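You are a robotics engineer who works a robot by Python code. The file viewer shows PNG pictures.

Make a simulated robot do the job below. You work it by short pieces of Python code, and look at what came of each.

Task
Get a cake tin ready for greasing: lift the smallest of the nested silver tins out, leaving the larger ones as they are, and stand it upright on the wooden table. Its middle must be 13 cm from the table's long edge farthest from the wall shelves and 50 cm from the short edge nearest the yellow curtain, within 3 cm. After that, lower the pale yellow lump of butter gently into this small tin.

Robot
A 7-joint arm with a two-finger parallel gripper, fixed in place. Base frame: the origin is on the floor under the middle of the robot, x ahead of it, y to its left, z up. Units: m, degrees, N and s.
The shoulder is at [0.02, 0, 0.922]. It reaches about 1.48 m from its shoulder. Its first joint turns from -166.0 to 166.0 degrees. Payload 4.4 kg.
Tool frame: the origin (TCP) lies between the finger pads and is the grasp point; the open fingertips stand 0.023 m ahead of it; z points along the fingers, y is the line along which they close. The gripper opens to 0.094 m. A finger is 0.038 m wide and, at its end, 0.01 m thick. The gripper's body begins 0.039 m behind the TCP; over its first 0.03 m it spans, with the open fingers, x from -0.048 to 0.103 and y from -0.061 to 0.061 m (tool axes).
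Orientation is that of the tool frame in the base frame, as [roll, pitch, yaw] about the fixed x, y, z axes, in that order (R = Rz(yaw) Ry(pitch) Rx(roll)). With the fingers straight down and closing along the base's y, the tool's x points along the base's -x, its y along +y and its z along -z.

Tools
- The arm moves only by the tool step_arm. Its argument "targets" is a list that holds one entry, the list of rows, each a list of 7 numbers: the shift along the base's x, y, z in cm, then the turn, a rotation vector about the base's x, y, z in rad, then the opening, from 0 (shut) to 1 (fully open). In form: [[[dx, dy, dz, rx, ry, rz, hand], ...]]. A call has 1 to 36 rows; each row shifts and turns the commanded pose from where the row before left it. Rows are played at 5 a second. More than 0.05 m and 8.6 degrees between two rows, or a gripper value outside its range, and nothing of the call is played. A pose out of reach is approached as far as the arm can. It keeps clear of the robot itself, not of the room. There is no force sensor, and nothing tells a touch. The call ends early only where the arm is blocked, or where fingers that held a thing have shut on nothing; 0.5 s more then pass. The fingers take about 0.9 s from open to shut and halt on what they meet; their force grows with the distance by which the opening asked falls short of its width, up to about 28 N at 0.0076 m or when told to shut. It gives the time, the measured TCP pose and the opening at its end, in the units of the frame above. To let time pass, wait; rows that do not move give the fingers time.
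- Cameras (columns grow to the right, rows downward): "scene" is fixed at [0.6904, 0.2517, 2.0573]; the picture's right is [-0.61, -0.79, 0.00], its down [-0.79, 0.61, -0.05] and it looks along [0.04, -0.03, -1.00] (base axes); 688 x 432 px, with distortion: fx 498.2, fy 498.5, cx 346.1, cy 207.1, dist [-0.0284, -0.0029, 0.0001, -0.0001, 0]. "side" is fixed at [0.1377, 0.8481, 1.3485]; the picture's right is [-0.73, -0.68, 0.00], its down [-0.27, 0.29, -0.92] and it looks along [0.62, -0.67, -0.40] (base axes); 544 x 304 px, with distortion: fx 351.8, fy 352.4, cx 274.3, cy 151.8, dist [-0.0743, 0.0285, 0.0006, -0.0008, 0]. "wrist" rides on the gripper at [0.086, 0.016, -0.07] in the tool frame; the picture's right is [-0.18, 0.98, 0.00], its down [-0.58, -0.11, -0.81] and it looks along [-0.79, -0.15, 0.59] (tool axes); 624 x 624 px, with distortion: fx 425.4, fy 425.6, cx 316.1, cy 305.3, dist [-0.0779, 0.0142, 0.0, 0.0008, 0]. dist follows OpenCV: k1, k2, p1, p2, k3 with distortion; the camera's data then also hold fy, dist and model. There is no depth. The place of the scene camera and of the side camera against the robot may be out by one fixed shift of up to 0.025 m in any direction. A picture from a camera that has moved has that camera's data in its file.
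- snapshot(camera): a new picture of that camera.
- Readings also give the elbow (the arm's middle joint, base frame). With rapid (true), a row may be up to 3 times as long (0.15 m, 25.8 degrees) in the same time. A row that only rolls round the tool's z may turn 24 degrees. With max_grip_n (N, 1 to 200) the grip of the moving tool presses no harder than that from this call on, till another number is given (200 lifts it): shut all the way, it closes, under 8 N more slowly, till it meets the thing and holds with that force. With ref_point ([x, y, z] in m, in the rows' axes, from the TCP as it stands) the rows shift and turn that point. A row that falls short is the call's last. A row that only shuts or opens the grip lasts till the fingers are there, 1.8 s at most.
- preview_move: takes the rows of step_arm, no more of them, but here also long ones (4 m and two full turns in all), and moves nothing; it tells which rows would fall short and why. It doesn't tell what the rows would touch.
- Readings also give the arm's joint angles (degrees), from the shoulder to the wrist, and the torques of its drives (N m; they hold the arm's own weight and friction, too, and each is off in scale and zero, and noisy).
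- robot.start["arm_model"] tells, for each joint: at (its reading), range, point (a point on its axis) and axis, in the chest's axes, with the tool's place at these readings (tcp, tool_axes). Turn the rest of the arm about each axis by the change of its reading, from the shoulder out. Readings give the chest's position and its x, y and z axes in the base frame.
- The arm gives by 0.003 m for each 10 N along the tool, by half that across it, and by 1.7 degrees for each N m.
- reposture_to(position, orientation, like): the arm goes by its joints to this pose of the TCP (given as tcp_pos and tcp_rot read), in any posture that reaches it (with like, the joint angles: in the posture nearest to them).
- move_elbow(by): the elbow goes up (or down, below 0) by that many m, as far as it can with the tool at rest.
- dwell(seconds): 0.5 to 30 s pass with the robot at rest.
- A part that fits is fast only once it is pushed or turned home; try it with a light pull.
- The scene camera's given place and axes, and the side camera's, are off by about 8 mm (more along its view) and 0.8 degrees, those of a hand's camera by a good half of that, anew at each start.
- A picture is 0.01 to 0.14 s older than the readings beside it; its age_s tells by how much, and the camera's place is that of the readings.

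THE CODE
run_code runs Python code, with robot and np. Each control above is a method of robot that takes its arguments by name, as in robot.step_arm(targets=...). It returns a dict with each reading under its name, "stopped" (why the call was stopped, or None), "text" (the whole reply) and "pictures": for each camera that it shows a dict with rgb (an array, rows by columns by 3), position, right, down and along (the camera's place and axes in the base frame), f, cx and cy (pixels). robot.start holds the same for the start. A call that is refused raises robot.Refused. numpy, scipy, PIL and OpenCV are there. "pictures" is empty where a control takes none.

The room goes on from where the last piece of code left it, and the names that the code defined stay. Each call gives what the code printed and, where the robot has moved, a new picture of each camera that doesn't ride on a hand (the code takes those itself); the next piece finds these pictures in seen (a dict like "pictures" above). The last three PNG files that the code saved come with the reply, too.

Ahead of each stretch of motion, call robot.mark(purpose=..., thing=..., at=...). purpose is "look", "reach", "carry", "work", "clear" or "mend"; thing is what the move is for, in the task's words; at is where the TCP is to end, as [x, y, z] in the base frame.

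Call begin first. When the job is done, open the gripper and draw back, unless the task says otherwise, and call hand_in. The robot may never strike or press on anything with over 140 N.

Request:
begin()

```text
The code runs in /workdir/runs/start0.
clock: 0.0
tcp_pos: [0.606, 0.0271, 1.2226]
tcp_rot: [179.9, 0.1, 180.0]
finger_gap: 0.0939
joint angles: [-2.6, -12.0, 13.9, 110.2, 0.0, 67.9, 2.6]
joint torques: [1.39, -24.37, -30.5, -25.63, -0.08, 0.36, 0.46]
elbow: [0.0099, -0.0009, 1.5866]
chest position: [-0.001, -0.0014, 0.9232]
chest axes: [[1.0, 0.0, 0.0], [0.0, 1.0, 0.0], [0.0, 0.0, 1.0]]
at 0 s; pictures: scene, side
```

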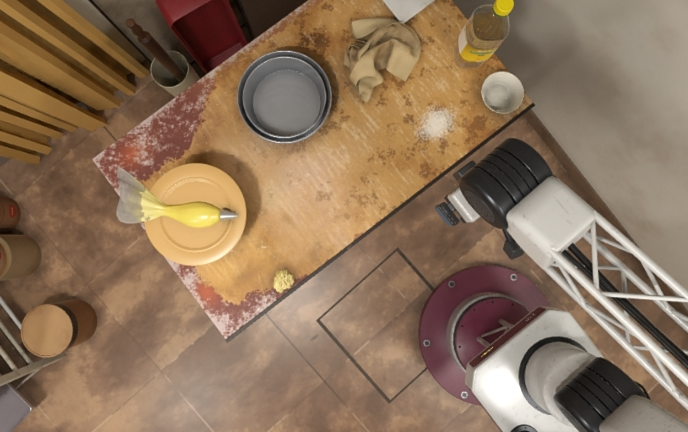

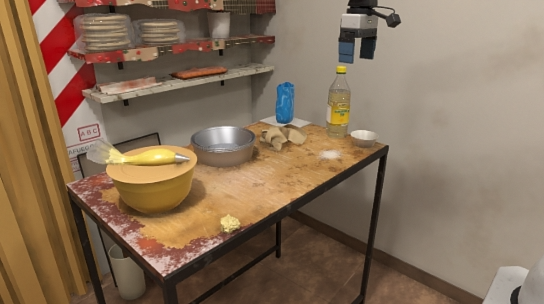

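```python
from PIL import Image
import cv2
print(robot.start.keys())
print(robot.start['arm_model'])
P={}
for c in ['scene','side','wrist']:
    r=robot.snapshot(camera=c)
    p=r['pictures'][c]; P[c]=p
    print(c,{k:v for k,v in p.items() if k!='rgb'})
    im=Image.fromarray(p['rgb']); 
    s=2 if c!='side' else 3
    im.resize((im.width*s,im.height*s),Image.LANCZOS).save(c+'0.png')
```

```text
dict_keys(['stopped', 'text', 'clock', 'tcp_pos', 'tcp_rot', 'finger_gap', 'joint angles', 'joint torques', 'elbow', 'chest position', 'chest axes', 'pictures', 'arm_model'])
{'at': [-2.56, -11.99, 13.89, 110.21, -0.01, 67.87, 2.56], 'range': [[-164.0, 164.0], [-84.0, 118.0], [-26.0, 95.0], [2.0, 147.0], [-164.0, 164.0], [-115.0, 115.0], [-172.0, 172.0]], 'point': [[0.02, 0.0, -0.2219], [0.02, 0.0, 0.0], [-0.0501, -0.0031, 0.3306], [0.0099, -0.0004, 0.6668], [0.2132, 0.0086, 0.637], [0.6059, 0.0262, 0.4773], [0.6059, 0.0262, 0.4073]], 'axis': [[0.0, 0.0, -1.0], [-0.0447, 0.999, 0.0], [-0.0447, 0.999, 0.0], [-0.0447, 0.999, 0.0], [0.9255, 0.0414, -0.3765], [-0.0447, 0.999, -0.0001], [0.0003, -0.0001, -1.0]], 'slides': [False, False, False, False, False, False, False], 'tcp': [0.6059, 0.0262, 0.3003], 'tool_axes': [[-1.0, -0.0001, -0.0003], [-0.0001, 1.0, -0.0001], [0.0003, -0.0001, -1.0]]}
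scene {'position': array([0.6904, 0.2517, 2.0573]), 'right': array([-0.6091, -0.7931,  0.    ]), 'down': array([-0.7921,  0.6084, -0.0489]), 'along': array([ 0.0388, -0.0298, -0.9988]), 'f': 498.2, 'cx': 346.1, 'cy': 207.1, 'fy': 498.5, 'dist': array([-0.0284, -0.0029,  0.0001, -0.0001,  0.    ]), 'model': 'radial', 'age_s': 0.098}
side {'position': array([0.1377, 0.8481, 1.3485]), 'right': array([-0.7308, -0.6826,  0.    ]), 'down': array([-0.2749,  0.2943, -0.9153]), 'along': array([ 0.6248, -0.6689, -0.4027]), 'f': 351.8, 'cx': 274.3, 'cy': 151.8, 'fy': 352.4, 'dist': array([-0.0743,  0.0285,  0.0006, -0.0008,  0.    ]), 'model': 'radial', 'age_s': 0.083}
wrist {'position': array([0.5198, 0.0418, 1.2923]), 'right': array([1.829e-01, 9.831e-01, 3.000e-04]), 'down': array([ 0.5814, -0.1084,  0.8064]), 'along': array([ 0.7928, -0.1473, -0.5914]), 'f': 425.4, 'cx': 316.1, 'cy': 305.3, 'fy': 425.6, 'dist': array([-0.0779,  0.0142,  0.    ,  0.0008,  0.    ]), 'model': 'radial', 'age_s': 0.103}
at 0 s; pictures: scene0.png, side0.png, wrist0.png
```

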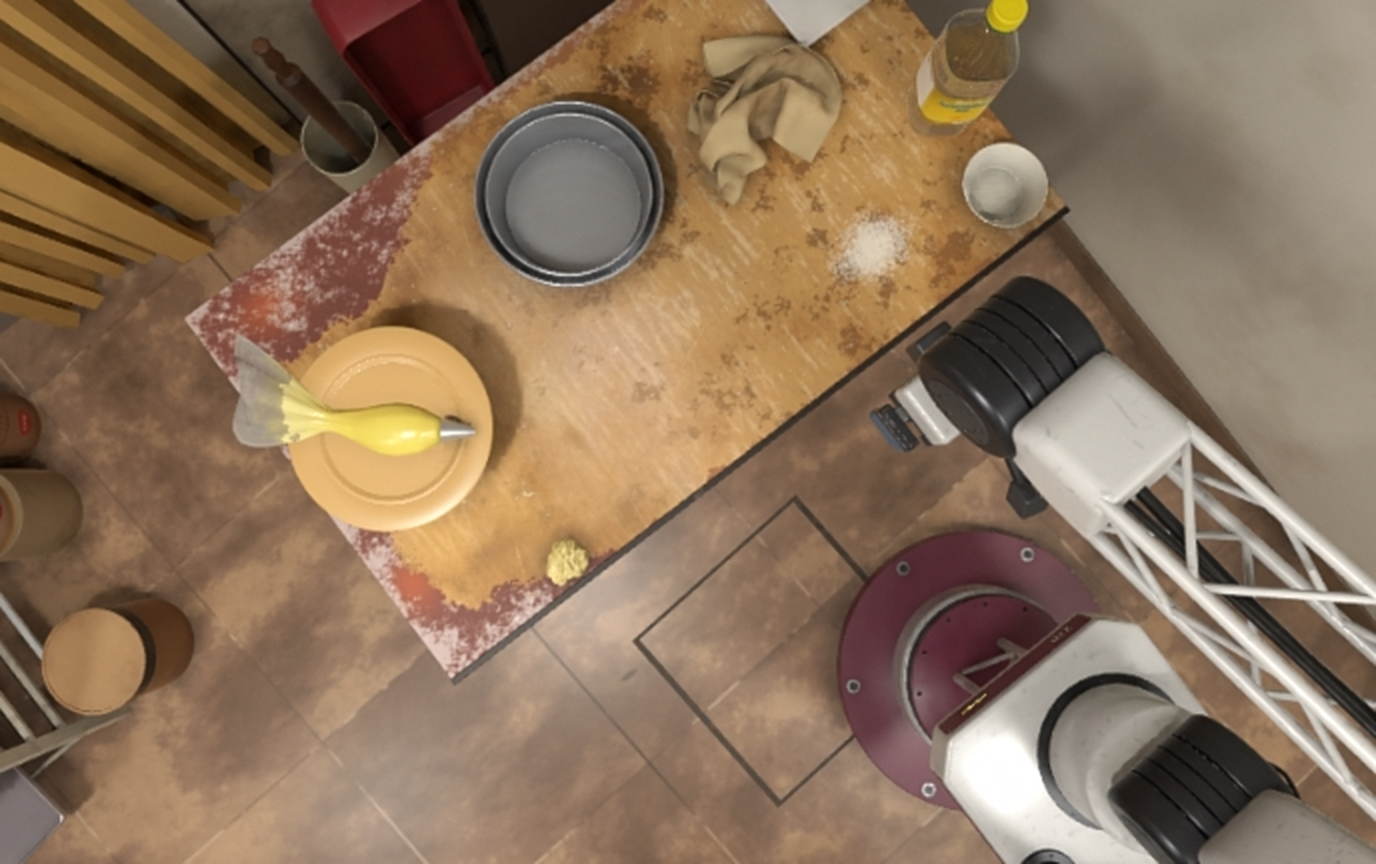

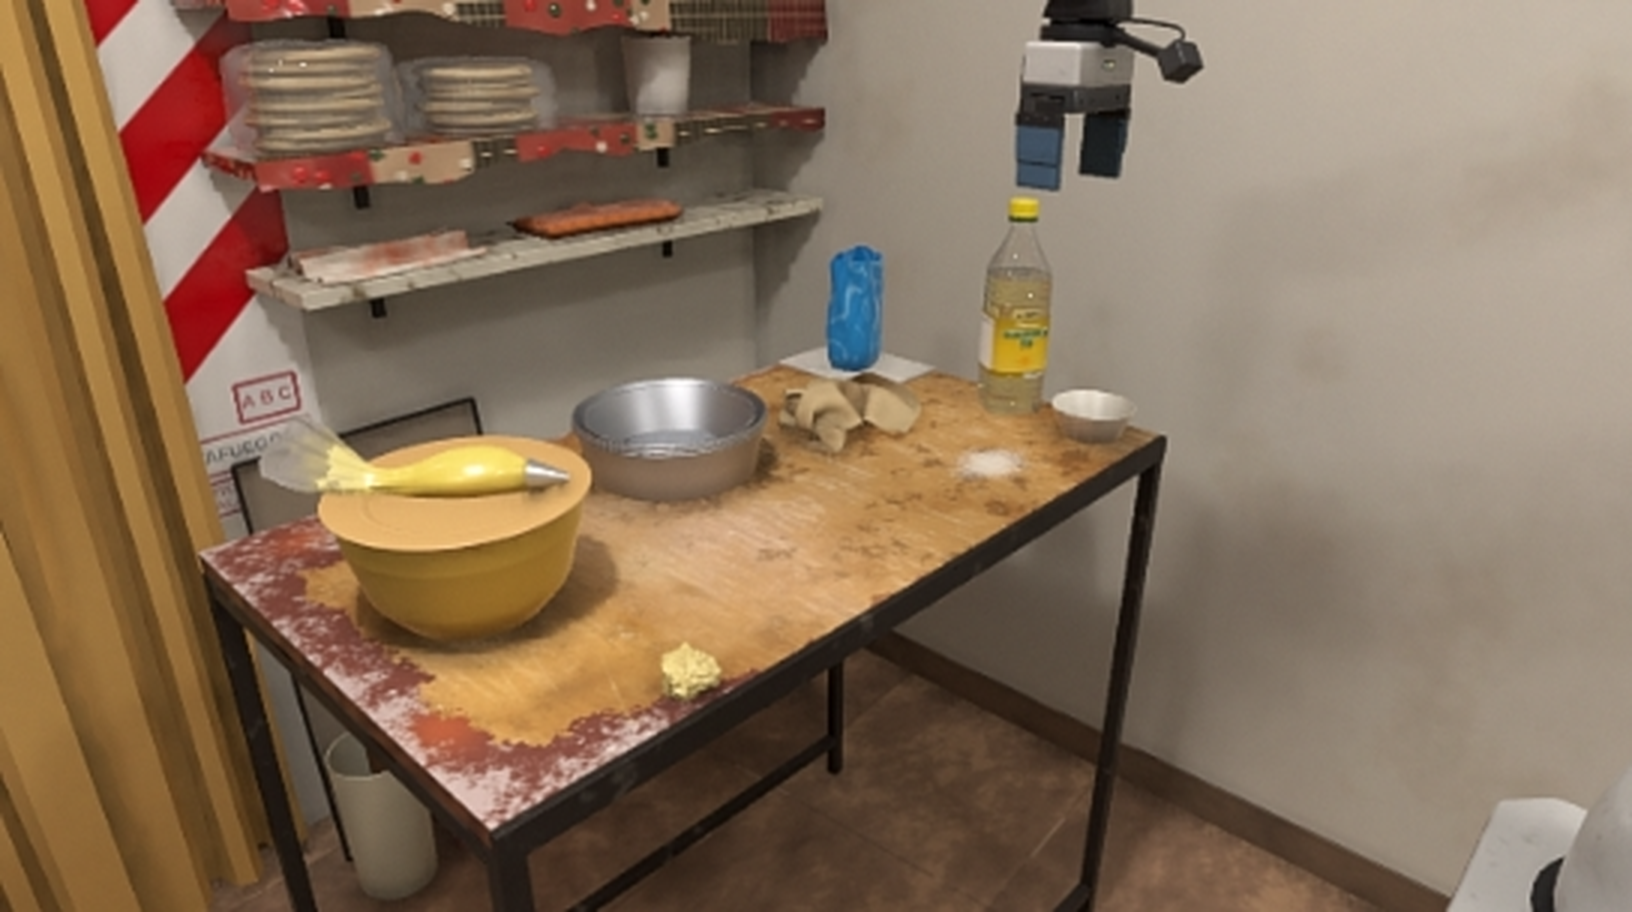

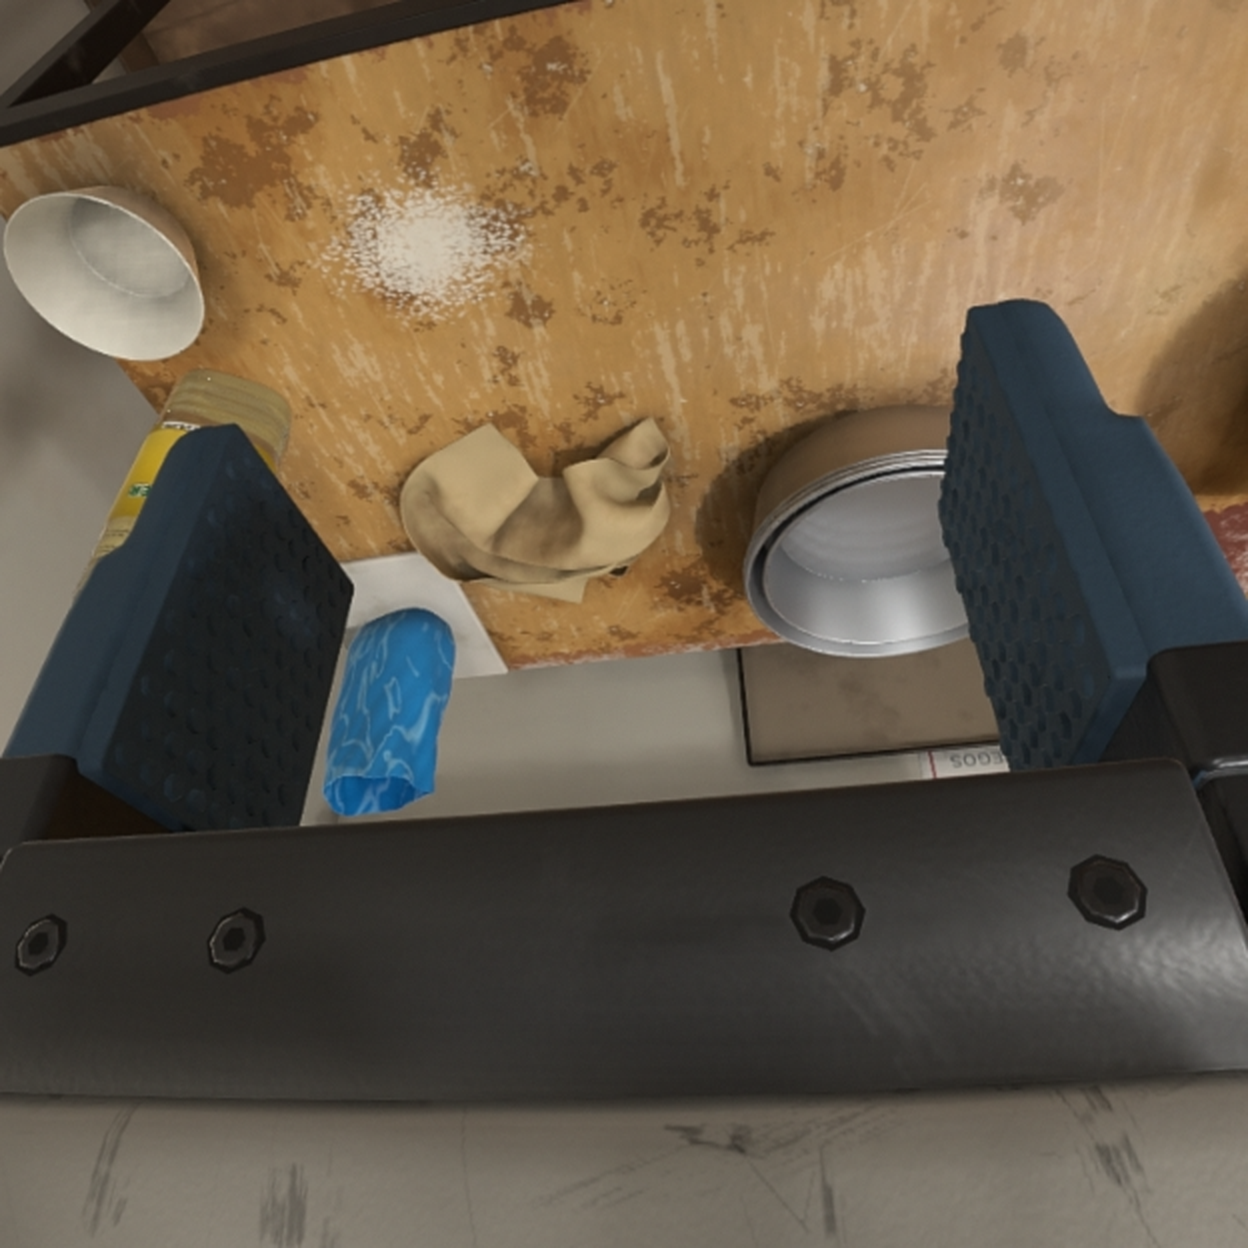

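```python
def crop(p,box,s,name):
    im=Image.fromarray(p['rgb'] if isinstance(p,dict) else p).crop(box)
    im=im.resize((im.width*s,im.height*s),Image.BICUBIC); im.save(name)
def K(p): return np.array([[p['f'],0,p['cx']],[0,p['fy'],p['cy']],[0,0,1.]])
def Rm(p): return np.array([p['right'],p['down'],p['along']]).T
def ray(p,uv):
    n=cv2.undistortPoints(np.array(uv,float).reshape(-1,1,2),K(p),np.array(p['dist'],float)).reshape(-1,2)
    d=np.c_[n,np.ones(len(n))]@Rm(p).T
    d/=np.linalg.norm(d,axis=1)[:,None]
    return d if len(d)>1 else d[0]
def proj(p,X):
    X=np.atleast_2d(X); c=(X-p['position'])@Rm(p)
    uv,_=cv2.projectPoints(c.reshape(-1,1,3),np.zeros(3),np.zeros(3),K(p),np.array(p['dist'],float))
    return uv.reshape(-1,2)
def onz(p,uv,z):
    d=ray(p,uv); o=np.array(p['position'])
    return o+d*((z-o[2])/d[...,2])[...,None]
def tri(*obs):
    A=np.zeros((3,3));b=np.zeros(3)
    for p,uv in obs:
        d=ray(p,uv);M=np.eye(3)-np.outer(d,d);A+=M;b+=M@p['position']
    X=np.linalg.solve(A,b)
    return X,[np.round(proj(p,X)[0]-uv,1) for p,uv in obs]
np.set_printoptions(precision=4,suppress=True)
S,D,W=P['scene'],P['side'],P['wrist']
print(tri((S,(93,160)),(D,(66.5,184))))
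print(tri((S,(226,340)),(D,(164,278))))
print(tri((S,(533,104)),(D,(387,145))))
print(tri((S,(283,281)),(D,(230,223))))
print(tri((S,(435,124)),(D,(330,154)),(W,(213,122))))
crop(S,(225,40,345,155),9,'a.png');crop(D,(180,115,270,175),12,'b.png');crop(W,(350,190,510,340),7,'c.png')
```

```text
(array([1.1981, 0.6249, 0.858 ]), [array([ 5. , -0.6]), array([-4.2, -0.8])])
(array([0.6528, 0.6263, 0.8581]), [array([ 5.2, -0.3]), array([-6.5, -0.4])])
(array([ 0.6533, -0.3088,  0.8485]), [array([2.4, 0.7]), array([-1.6,  0.2])])
(array([0.681 , 0.4328, 0.8734]), [array([4.8, 0.4]), array([-4.9, -0.3])])
(array([ 0.7594, -0.1022,  0.8451]), [array([ 8. , -2.5]), array([-0.1,  0.7]), array([17.2,  2.4])])
at 0 s; pictures: a.png, b.png, c.png
```

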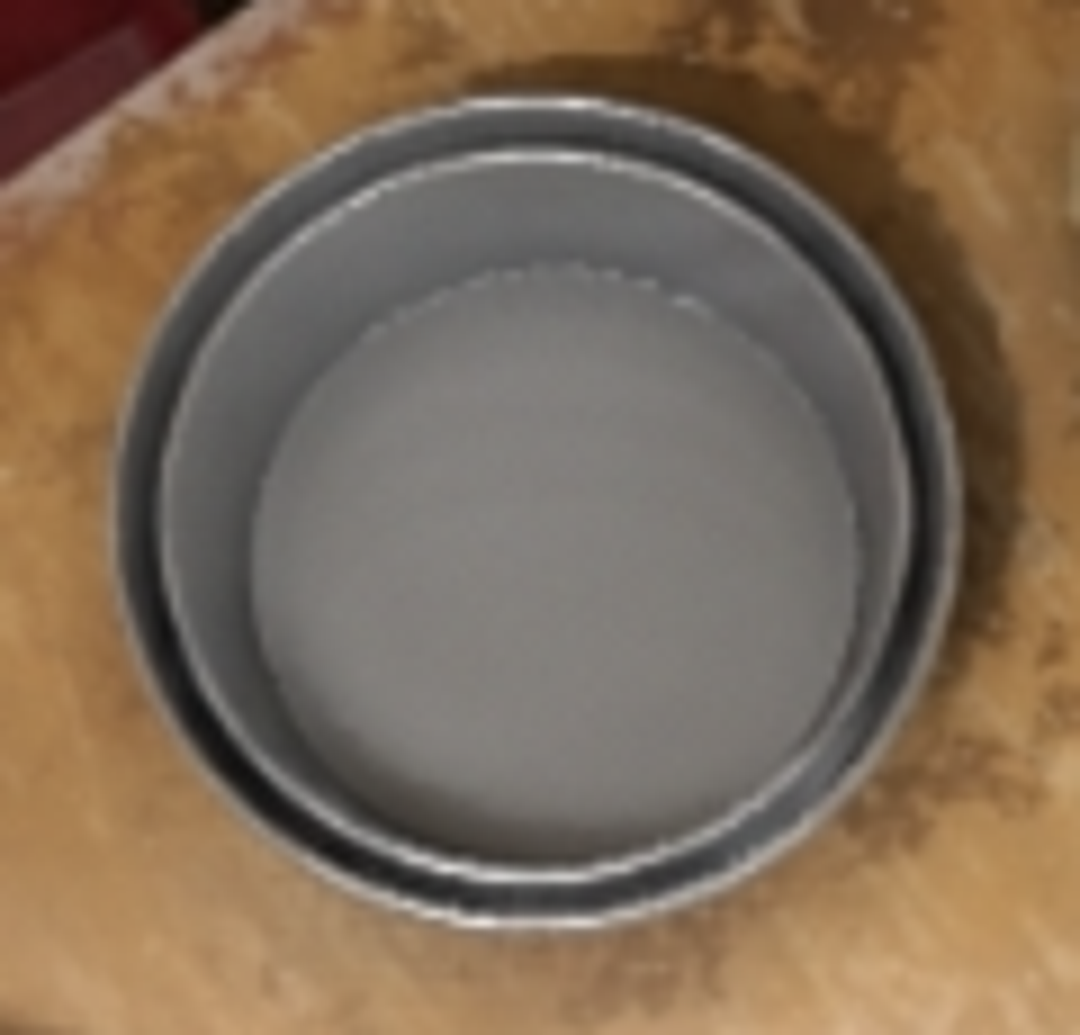

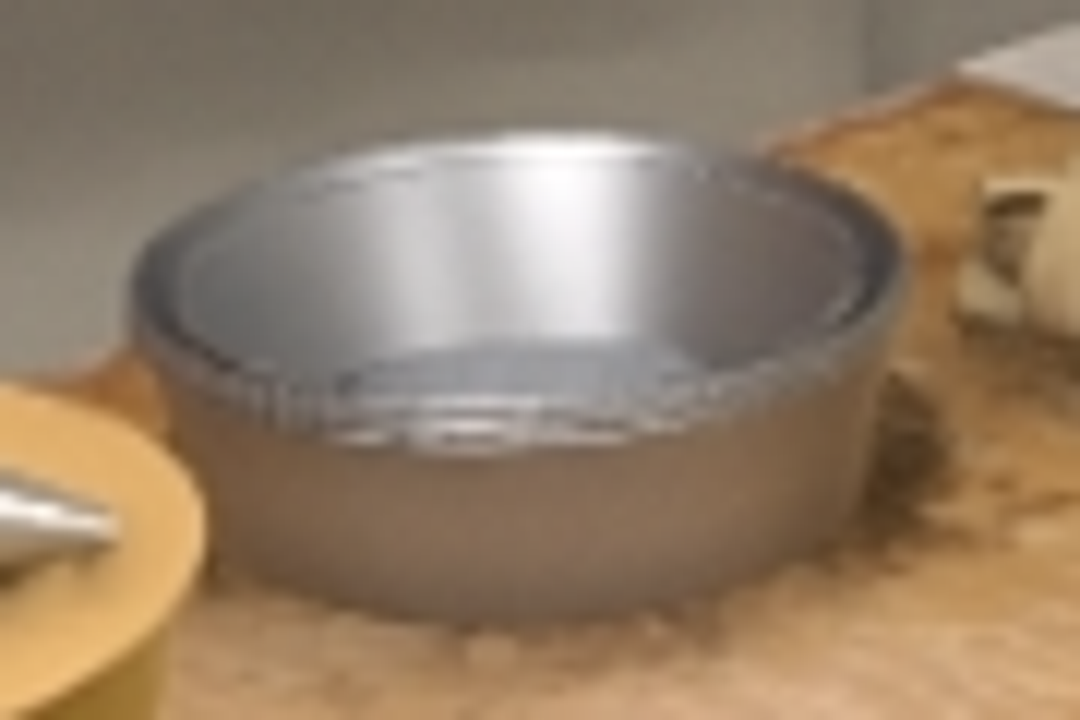

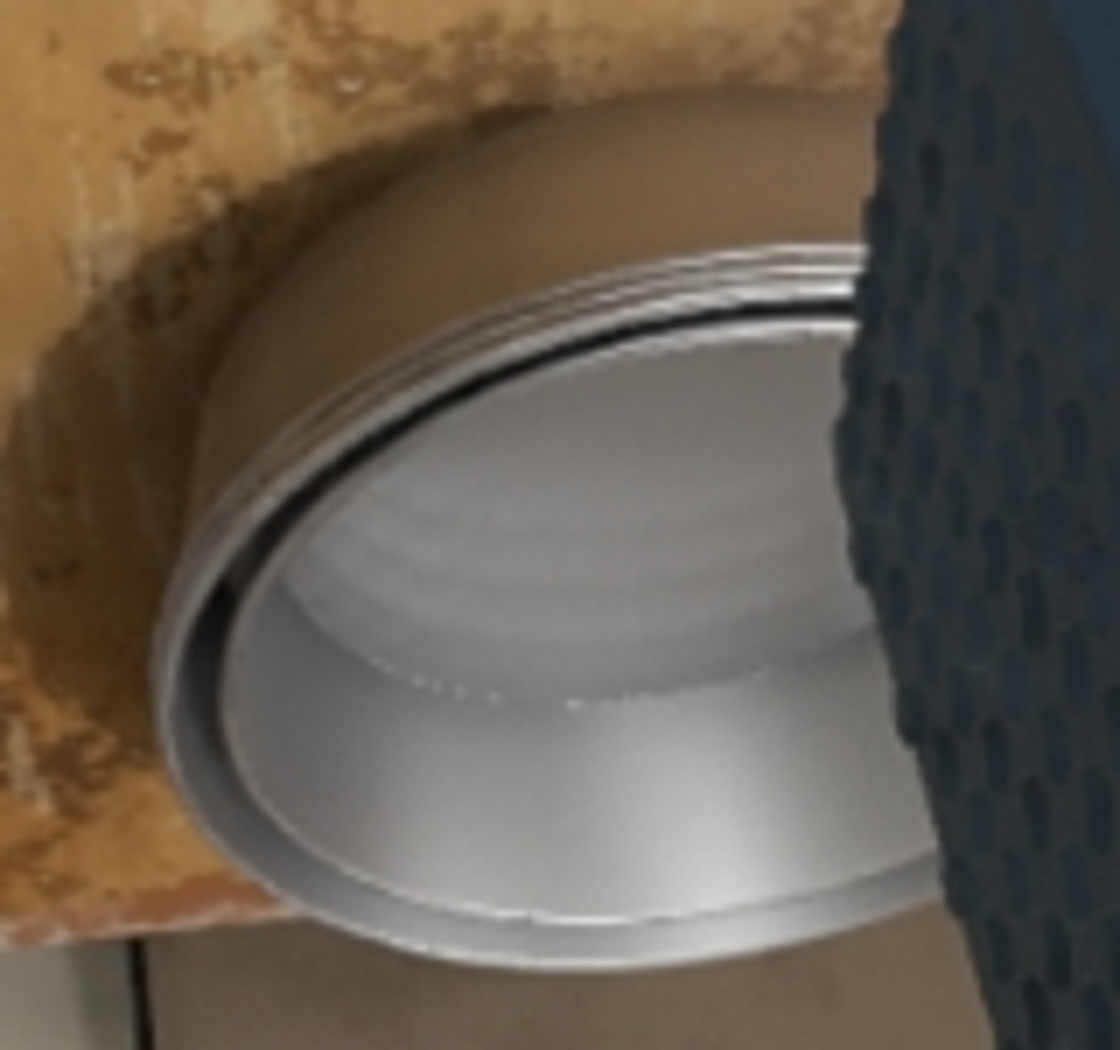

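```python
def rect(p,z,x0=0.6,x1=1.25,y0=-0.35,y1=0.68,res=0.001):
    xs=np.arange(x1,x0,-res); ys=np.arange(y1,y0,-res)
    XX,YY=np.meshgrid(xs,ys,indexing='ij')
    X=np.stack([XX,YY,np.full_like(XX,z)],-1).reshape(-1,3)
    uv=fproj(p,X).reshape(len(xs),len(ys),2).astype(np.float32)
    return cv2.remap(p['rgb'],uv[...,0],uv[...,1],cv2.INTER_CUBIC),uv
def fproj(p,X):
    c=(np.atleast_2d(X)-p['position'])@Rm(p)
    x=c[:,0]/c[:,2];y=c[:,1]/c[:,2];r2=x*x+y*y
    k1,k2,p1,p2,k3=p['dist']
    f=1+k1*r2+k2*r2*r2
    xd=x*f+2*p1*x*y+p2*(r2+2*x*x); yd=y*f+p1*(r2+2*y*y)+2*p2*x*y
    uv=np.c_[p['f']*xd+p['cx'],p['fy']*yd+p['cy']]
    uv[(c[:,2]<=0)|(r2>2)]=-1000
    return uv
for n,p in zip('abc',(S,D,W)):
    Image.fromarray(rect(p,0.85)[0]).save(n+'.png')
```

```text
at 0 s; pictures: a.png, b.png, c.png
```

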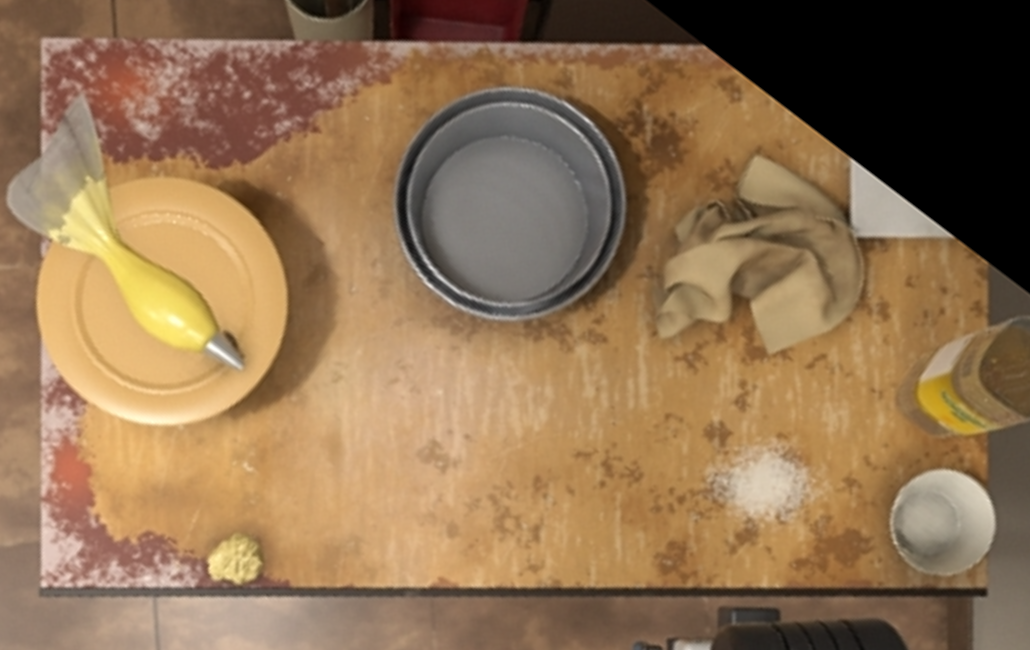

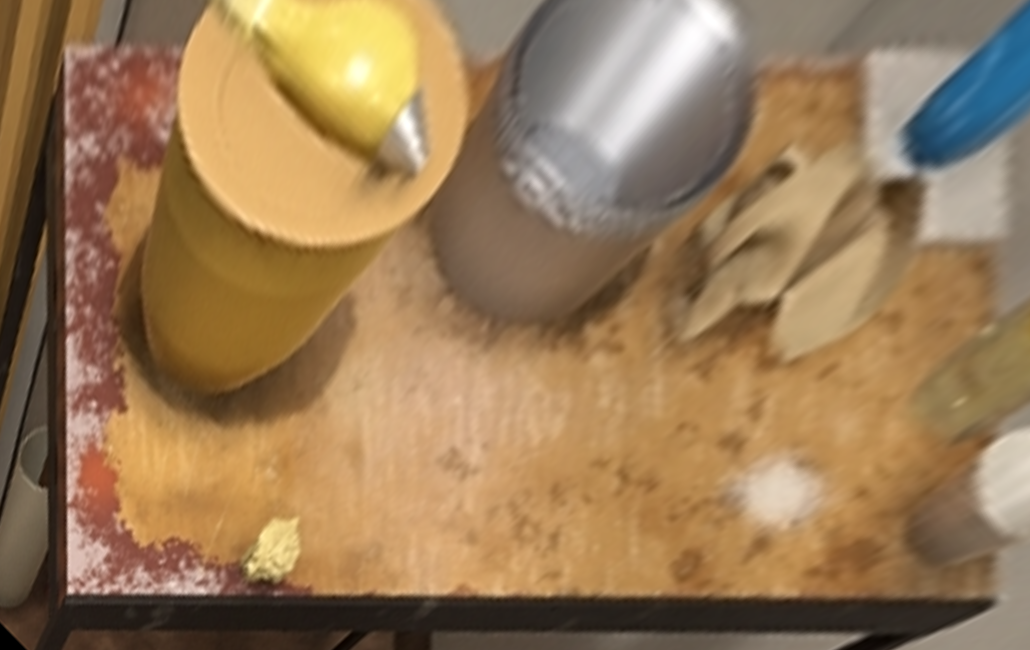

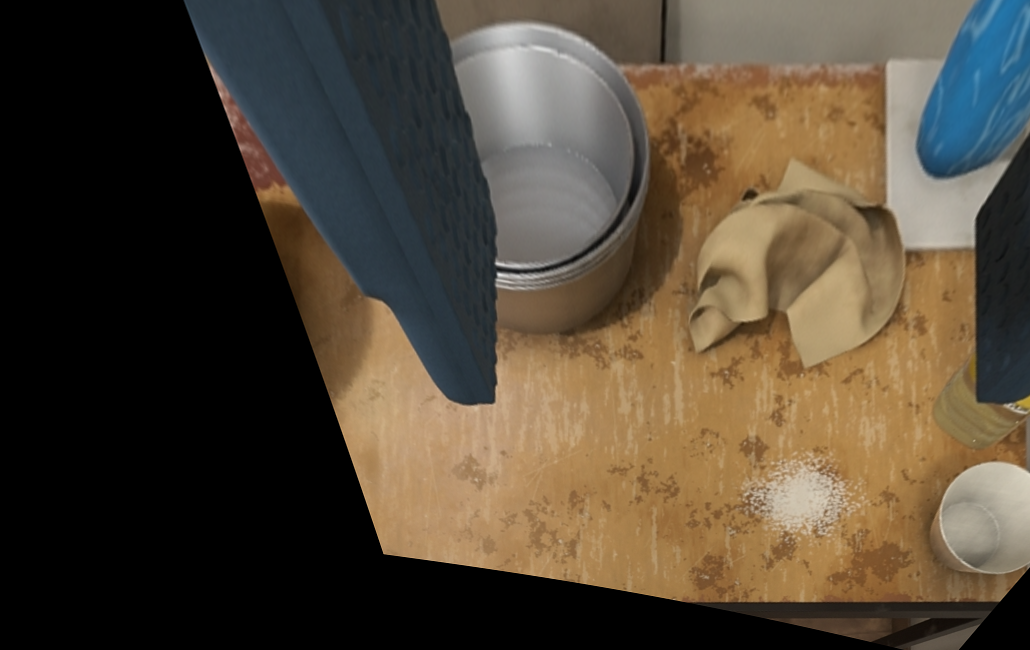

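```python
crop(S,(425,150,505,235),12,'a.png');crop(D,(325,0,410,70),14,'b.png')
crop(W,(440,130,624,400),5,'c.png')
tcp=np.array(robot.start['tcp_pos'])
for sy in (1,-1):
  for sx in (1,-1):
    for t in (0.047,0.057):
      X=tcp+[sx*0.019,sy*t,-0.023]
      print(sx,sy,t,(fproj(S,X)[0]+.5-[425,150])*12,(fproj(D,X)[0]+.5-[325,0])*14,fproj(W,X)[0]*2+1)
```

```text
1 1 0.047 [314.4483 591.7744] [250.5942 881.677 ] [954.4205 503.8689]
1 1 0.057 [259.9093 634.0373] [220.0106 888.2786] [1018.7771  496.3269]
-1 1 0.047 [477.172  801.1648] [433.8589 907.8877] [987.4224 296.3168]
-1 1 0.057 [422.6347 843.5828] [403.9699 914.8407] [1069.5637  285.3489]
1 -1 0.047 [823.972  196.6059] [516.0468 824.6139] [395.5005 571.9878]
1 -1 0.057 [877.8182 154.8089] [542.1319 819.0288] [342.9275 578.6406]
-1 -1 0.047 [986.6075 404.4719] [692.6609 847.883 ] [288.3151 404.7738]
-1 -1 0.057 [1040.4365  362.5058] [718.0332 842.0191] [225.3619 415.9096]
at 0 s; pictures: a.png, b.png, c.png
```

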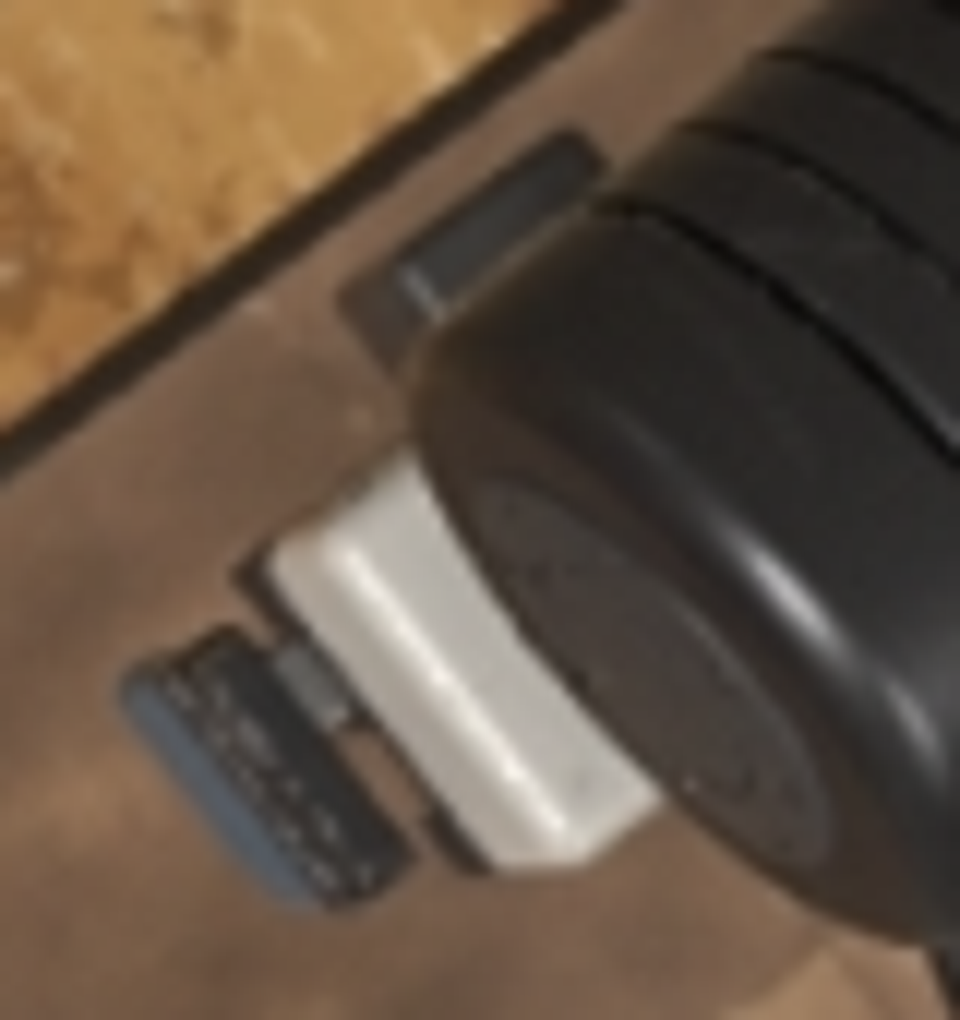

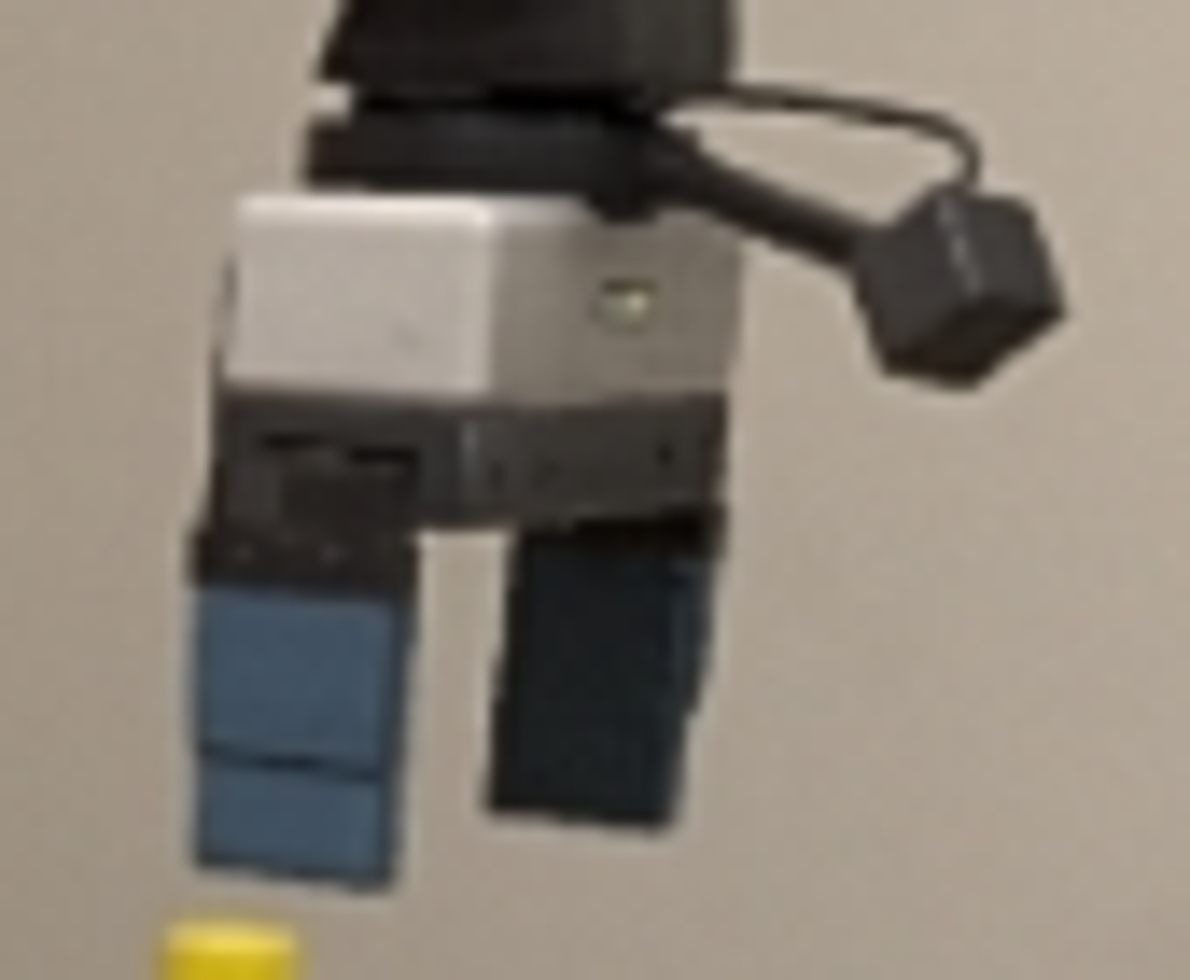

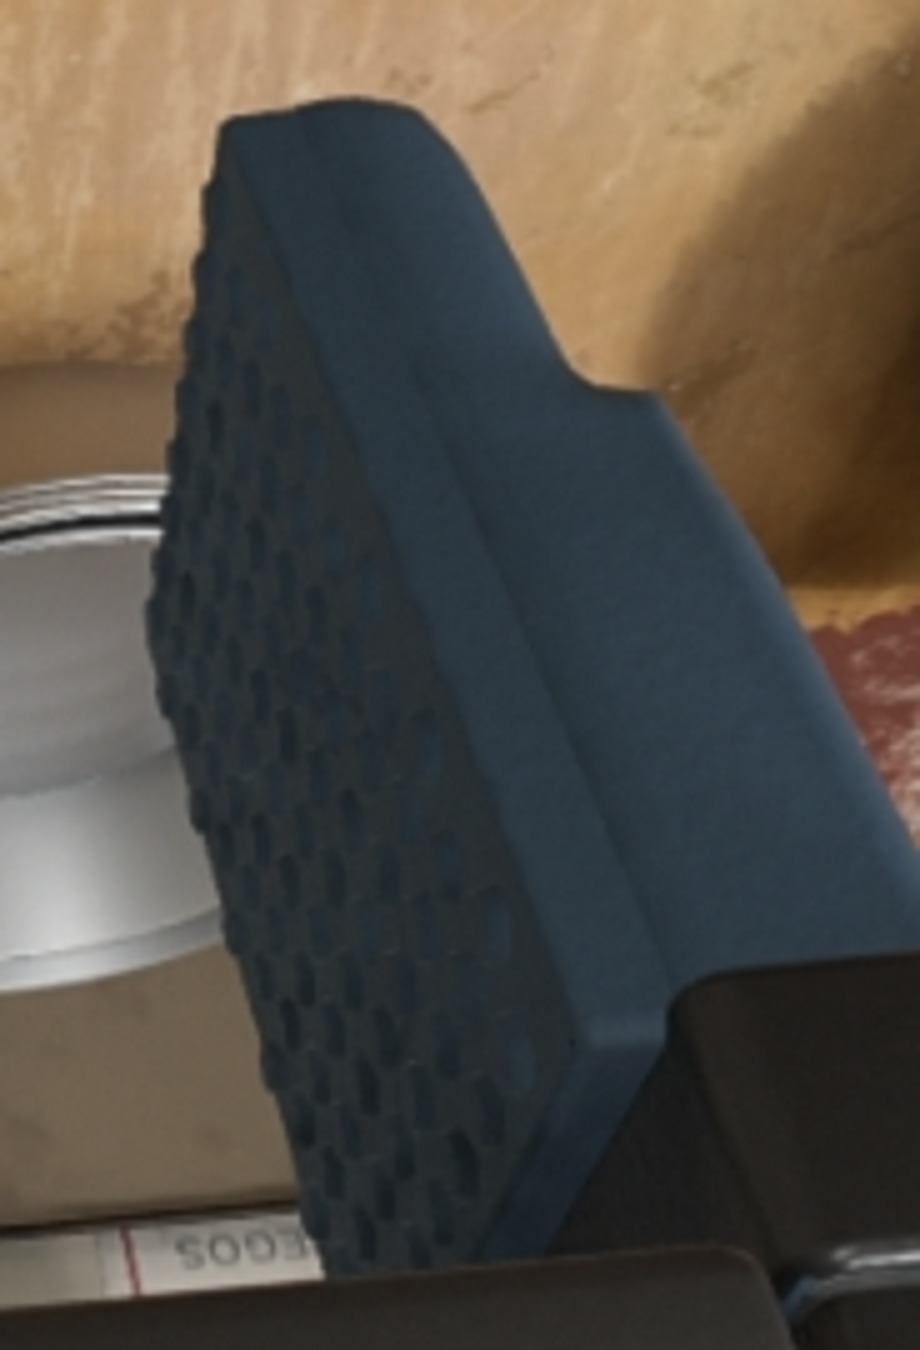

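```python
from scipy.spatial.transform import Rotation as Rot
from scipy.optimize import least_squares
def toolR(rpy): return Rot.from_euler('xyz',rpy,degrees=True).as_matrix()
W['tcp']=np.array(robot.start['tcp_pos']);W['R']=toolR(robot.start['tcp_rot']);W['gap']=0.0939
print((W['position']-W['tcp'])@W['R'], W['R'].T@Rm(W))
def hp(im,s=1.5):
    g=cv2.cvtColor(im,cv2.COLOR_RGB2GRAY).astype(np.float32)
    return cv2.GaussianBlur(g,(0,0),s)-cv2.GaussianBlur(g,(0,0),10)
# mask of bare table in scene picture
mS=np.zeros((432,688),np.uint8)
cv2.fillPoly(mS,[np.array([(98,160),(227,335),(528,104),(450,2),(312,2)])],1)
cv2.circle(mS,(285,96),52,0,-1);cv2.circle(mS,(197,212),56,0,-1);cv2.circle(mS,(283,281),14,0,-1);cv2.circle(mS,(502,92),25,0,-1)
cv2.fillPoly(mS,[np.array([(340,10),(425,10),(425,85),(360,108),(340,70)]),np.array([(112,160),(150,185),(150,228),(112,228)]),np.array([(452,0),(520,0),(510,60),(452,72)])],0)
def match(pa,pb,z,ma=None,mb=None,h=22,sr=45,step=22,thr=0.7,s=1.5):
    A,ua=rect(pa,z);B,ub=rect(pb,z)
    def mk(p,m,u):
        if m is None: m=np.ones(p['rgb'].shape[:2],np.uint8)
        return cv2.remap(m,u[...,0],u[...,1],cv2.INTER_NEAREST)
    MA=mk(pa,ma,ua);MB=mk(pb,mb,ub)
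    A=hp(A,s);B=hp(B,s);out=[]
    for i in range(h,A.shape[0]-h,step):
        for j in range(h,A.shape[1]-h,step):
            if MA[i-h:i+h+1,j-h:j+h+1].min()==0: continue
            T=A[i-h:i+h+1,j-h:j+h+1]
            if T.std()<1.5: continue
            i0=max(0,i-h-sr);j0=max(0,j-h-sr)
            Rr=cv2.matchTemplate(B[i0:i+h+sr+1,j0:j+h+sr+1],T,cv2.TM_CCOEFF_NORMED)
            _,mx,_,(x,y)=cv2.minMaxLoc(Rr)
            if mx<thr or x==0 or y==0 or x==Rr.shape[1]-1 or y==Rr.shape[0]-1: continue
            if MB[i0+y:i0+y+2*h+1,j0+x:j0+x+2*h+1].min()==0: continue
            dx=0.5*(Rr[y,x-1]-Rr[y,x+1])/(Rr[y,x-1]-2*mx+Rr[y,x+1]);dy=0.5*(Rr[y-1,x]-Rr[y+1,x])/(Rr[y-1,x]-2*mx+Rr[y+1,x])
            ib=i0+y+dy+h;jb=j0+x+dx+h
            out.append((ua[i,j].astype(float),fproj(pb,[1.25-ib*.001,0.68-jb*.001,z])[0],mx,(i,j,round(ib-i,1),round(jb-j,1))))
    return out
mSD=match(S,D,0.85,mS,s=3,thr=0.75);mSW=match(S,W,0.85,mS,thr=0.8)
print(len(mSD),len(mSW))
print([m[3] for m in mSD][::3]);print([m[3] for m in mSW][::3])
crop(W,(20,200,190,420),6,'c.png')
```

```text
[ 0.0861  0.0148 -0.0698] [[-0.1829 -0.5828 -0.7918]
 [ 0.9831 -0.107  -0.1483]
 [ 0.0017 -0.8056  0.5925]]
261 170
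[(264, 330, np.float32(38.1), np.float32(24.2)), (308, 330, np.float32(7.1), np.float32(19.5)), (330, 330, np.float32(4.7), np.float32(19.9)), (352, 352, np.float32(6.5), np.float32(19.9)), (352, 418, np.float32(8.9), np.float32(18.5)), (352, 594, np.float32(9.2), np.float32(16.4)), (374, 374, np.float32(7.7), np.float32(20.2)), (374, 440, np.float32(7.9), np.float32(18.6)), (374, 506, np.float32(9.1), np.float32(17.5)), (374, 572, np.float32(8.9), np.float32(16.2)), (374, 638, np.float32(10.5), np.float32(15.1)), (396, 352, np.float32(7.3), np.float32(20.8)), (396, 418, np.float32(7.7), np.float32(19.4)), (396, 484, np.float32(8.7), np.float32(18.1)), (396, 550, np.float32(8.0), np.float32(17.0)), (396, 616, np.float32(8.8), np.float32(15.8)), (396, 682, np.float32(9.4), np.float32(14.2)), (418, 330, np.float32(8.2), np.float32(21.3)), (418, 418, np.float32(7.8), np.float32(19.6)), (418, 484, np.float32(8.2), np.float32(18.3)), (418, 550, np.float32(8.1), np.float32(17.2)), (418, 616, np.float32(8.5), np.float32(16.0)), (418, 682, np.float32(9.5), np.float32(14.0)), (418, 748, np.float32(9.0), np.float32(13.7)), (418, 814, np.float32(9.8), np.float32(12.6)), (440, 286, np.float32(6.9), np.float32(21.7)), (440, 352, np.float32(6.9), np.float32(21.1)), (440, 440, np.float32(7.5), np.float32(19.3)), (440, 506, np.float32(8.7), np.float32(17.9)), (440, 572, np.float32(8.6), np.float32(16.3)), (440, 638, np.float32(8.0), np.float32(15.5)), (440, 704, np.float32(9.5), np.float32(13.6)), (440, 770, np.float32(8.5), np.float32(13.4)), (440, 836, np.float32(9.4), np.float32(12.0)), (462, 110, np.float32(5.6), np.float32(25.5)), (462, 176, np.float32(6.8), np.float32(24.2)), (462, 242, np.float32(6.6), np.float32(22.9)), (462, 308, np.float32(6.5), np.float32(21.4)), (462, 374, np.float32(7.5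), np.float32(20.6)), (462, 440, np.float32(7.5), np.float32(19.4)), (462, 506, np.float32(8.1), np.float32(18.1)), (462, 572, np.float32(8.4), np.float32(16.6)), (462, 638, np.float32(8.3), np.float32(16.0)), (462, 704, np.float32(8.7), np.float32(13.3)), (462, 770, np.float32(8.7), np.float32(13.5)), (462, 836, np.float32(9.8), np.float32(11.8)), (484, 110, np.float32(5.8), np.float32(25.8)), (484, 176, np.float32(6.5), np.float32(24.1)), (484, 242, np.float32(5.6), np.float32(22.9)), (484, 308, np.float32(6.7), np.float32(21.8)), (484, 374, np.float32(6.7), np.float32(20.8)), (484, 440, np.float32(7.4), np.float32(19.4)), (484, 506, np.float32(7.3), np.float32(18.7)), (484, 572, np.float32(8.6), np.float32(17.2)), (484, 638, np.float32(8.5), np.float32(16.0)), (484, 704, np.float32(8.3), np.float32(14.8)), (484, 770, np.float32(9.1), np.float32(13.6)), (484, 836, np.float32(9.9), np.float32(11.7)), (506, 110, np.float32(5.9), np.float32(25.8)), (506, 176, np.float32(6.3), np.float32(24.2)), (506, 352, np.float32(7.4), np.float32(21.3)), (506, 440, np.float32(7.5), np.float32(19.5)), (506, 506, np.float32(7.5), np.float32(18.7)), (506, 572, np.float32(8.5), np.float32(17.2)), (506, 638, np.float32(8.6), np.float32(16.4)), (506, 704, np.float32(8.5), np.float32(15.1)), (506, 770, np.float32(8.0), np.float32(14.7)), (506, 836, np.float32(9.3), np.float32(12.0)), (528, 132, np.float32(5.8), np.float32(25.3)), (528, 330, np.float32(6.7), np.float32(21.7)), (528, 396, np.float32(6.6), np.float32(20.5)), (528, 462, np.float32(7.3), np.float32(19.2)), (528, 528, np.float32(7.4), np.float32(18.6)), (528, 594, np.float32(8.3), np.float32(16.5)), (528, 660, np.float32(8.0), np.float32(15.6)), (528, 726, np.float32(8.5), np.float32(14.5)), (528, 792, np.float32(8.6), np.float32(14.2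)), (550, 88, np.float32(5.6), np.float32(26.1)), (550, 154, np.float32(5.9), np.float32(25.0)), (550, 330, np.float32(6.9), np.float32(21.9)), (550, 396, np.float32(6.9), np.float32(20.7)), (550, 462, np.float32(7.4), np.float32(19.4)), (550, 528, np.float32(7.7), np.float32(18.4)), (550, 594, np.float32(8.4), np.float32(16.3)), (550, 660, np.float32(8.0), np.float32(16.0)), (550, 726, np.float32(8.5), np.float32(14.7)), (550, 792, np.float32(9.0), np.float32(13.3))]
[(88, 638, np.float32(18.9), np.float32(34.8)), (110, 660, np.float32(18.5), np.float32(34.7)), (132, 660, np.float32(18.2), np.float32(34.8)), (352, 330, np.float32(17.0), np.float32(36.4)), (374, 330, np.float32(16.5), np.float32(36.7)), (374, 528, np.float32(16.2), np.float32(35.9)), (374, 594, np.float32(15.9), np.float32(35.8)), (374, 858, np.float32(14.2), np.float32(36.8)), (396, 528, np.float32(16.1), np.float32(35.9)), (396, 594, np.float32(15.8), np.float32(35.8)), (396, 660, np.float32(15.3), np.float32(35.9)), (418, 352, np.float32(17.3), np.float32(37.3)), (418, 462, np.float32(17.4), np.float32(36.4)), (418, 528, np.float32(16.0), np.float32(35.9)), (418, 594, np.float32(15.6), np.float32(35.8)), (418, 660, np.float32(15.2), np.float32(36.0)), (418, 726, np.float32(14.7), np.float32(36.2)), (418, 792, np.float32(14.3), np.float32(36.5)), (440, 352, np.float32(12.2), np.float32(37.8)), (440, 418, np.float32(16.2), np.float32(36.5)), (440, 484, np.float32(15.9), np.float32(36.2)), (440, 550, np.float32(15.8), np.float32(35.9)), (440, 616, np.float32(15.3), np.float32(35.9)), (440, 682, np.float32(15.0), np.float32(36.1)), (440, 748, np.float32(14.4), np.float32(36.3)), (440, 814, np.float32(14.2), np.float32(36.8)), (462, 374, np.float32(16.2), np.float32(36.9)), (462, 440, np.float32(16.0), np.float32(36.4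)), (462, 506, np.float32(15.7), np.float32(36.1)), (462, 572, np.float32(15.4), np.float32(36.0)), (462, 638, np.float32(15.1), np.float32(36.1)), (462, 704, np.float32(14.4), np.float32(36.4)), (462, 770, np.float32(14.0), np.float32(36.7)), (462, 836, np.float32(13.8), np.float32(37.3)), (484, 396, np.float32(16.2), np.float32(36.6)), (484, 462, np.float32(15.8), np.float32(36.3)), (484, 528, np.float32(15.3), np.float32(36.2)), (484, 594, np.float32(15.1), np.float32(36.0)), (484, 660, np.float32(14.8), np.float32(36.3)), (484, 726, np.float32(14.2), np.float32(36.6)), (484, 792, np.float32(13.8), np.float32(37.0)), (484, 858, np.float32(14.0), np.float32(37.7)), (506, 462, np.float32(15.4), np.float32(36.3)), (506, 528, np.float32(15.2), np.float32(36.2)), (506, 594, np.float32(15.0), np.float32(36.2)), (506, 660, np.float32(14.7), np.float32(36.4)), (506, 726, np.float32(14.2), np.float32(36.7)), (506, 792, np.float32(13.9), np.float32(37.1)), (528, 506, np.float32(14.3), np.float32(36.2)), (528, 572, np.float32(14.8), np.float32(36.2)), (528, 638, np.float32(14.6), np.float32(36.2)), (528, 704, np.float32(14.5), np.float32(36.5)), (528, 770, np.float32(14.0), np.float32(37.0)), (528, 836, np.float32(13.7), np.float32(37.5)), (550, 682, np.float32(14.4), np.float32(36.6)), (550, 748, np.float32(14.2), np.float32(37.0)), (550, 814, np.float32(13.9), np.float32(37.6))]
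at 0 s; pictures: c.png
```

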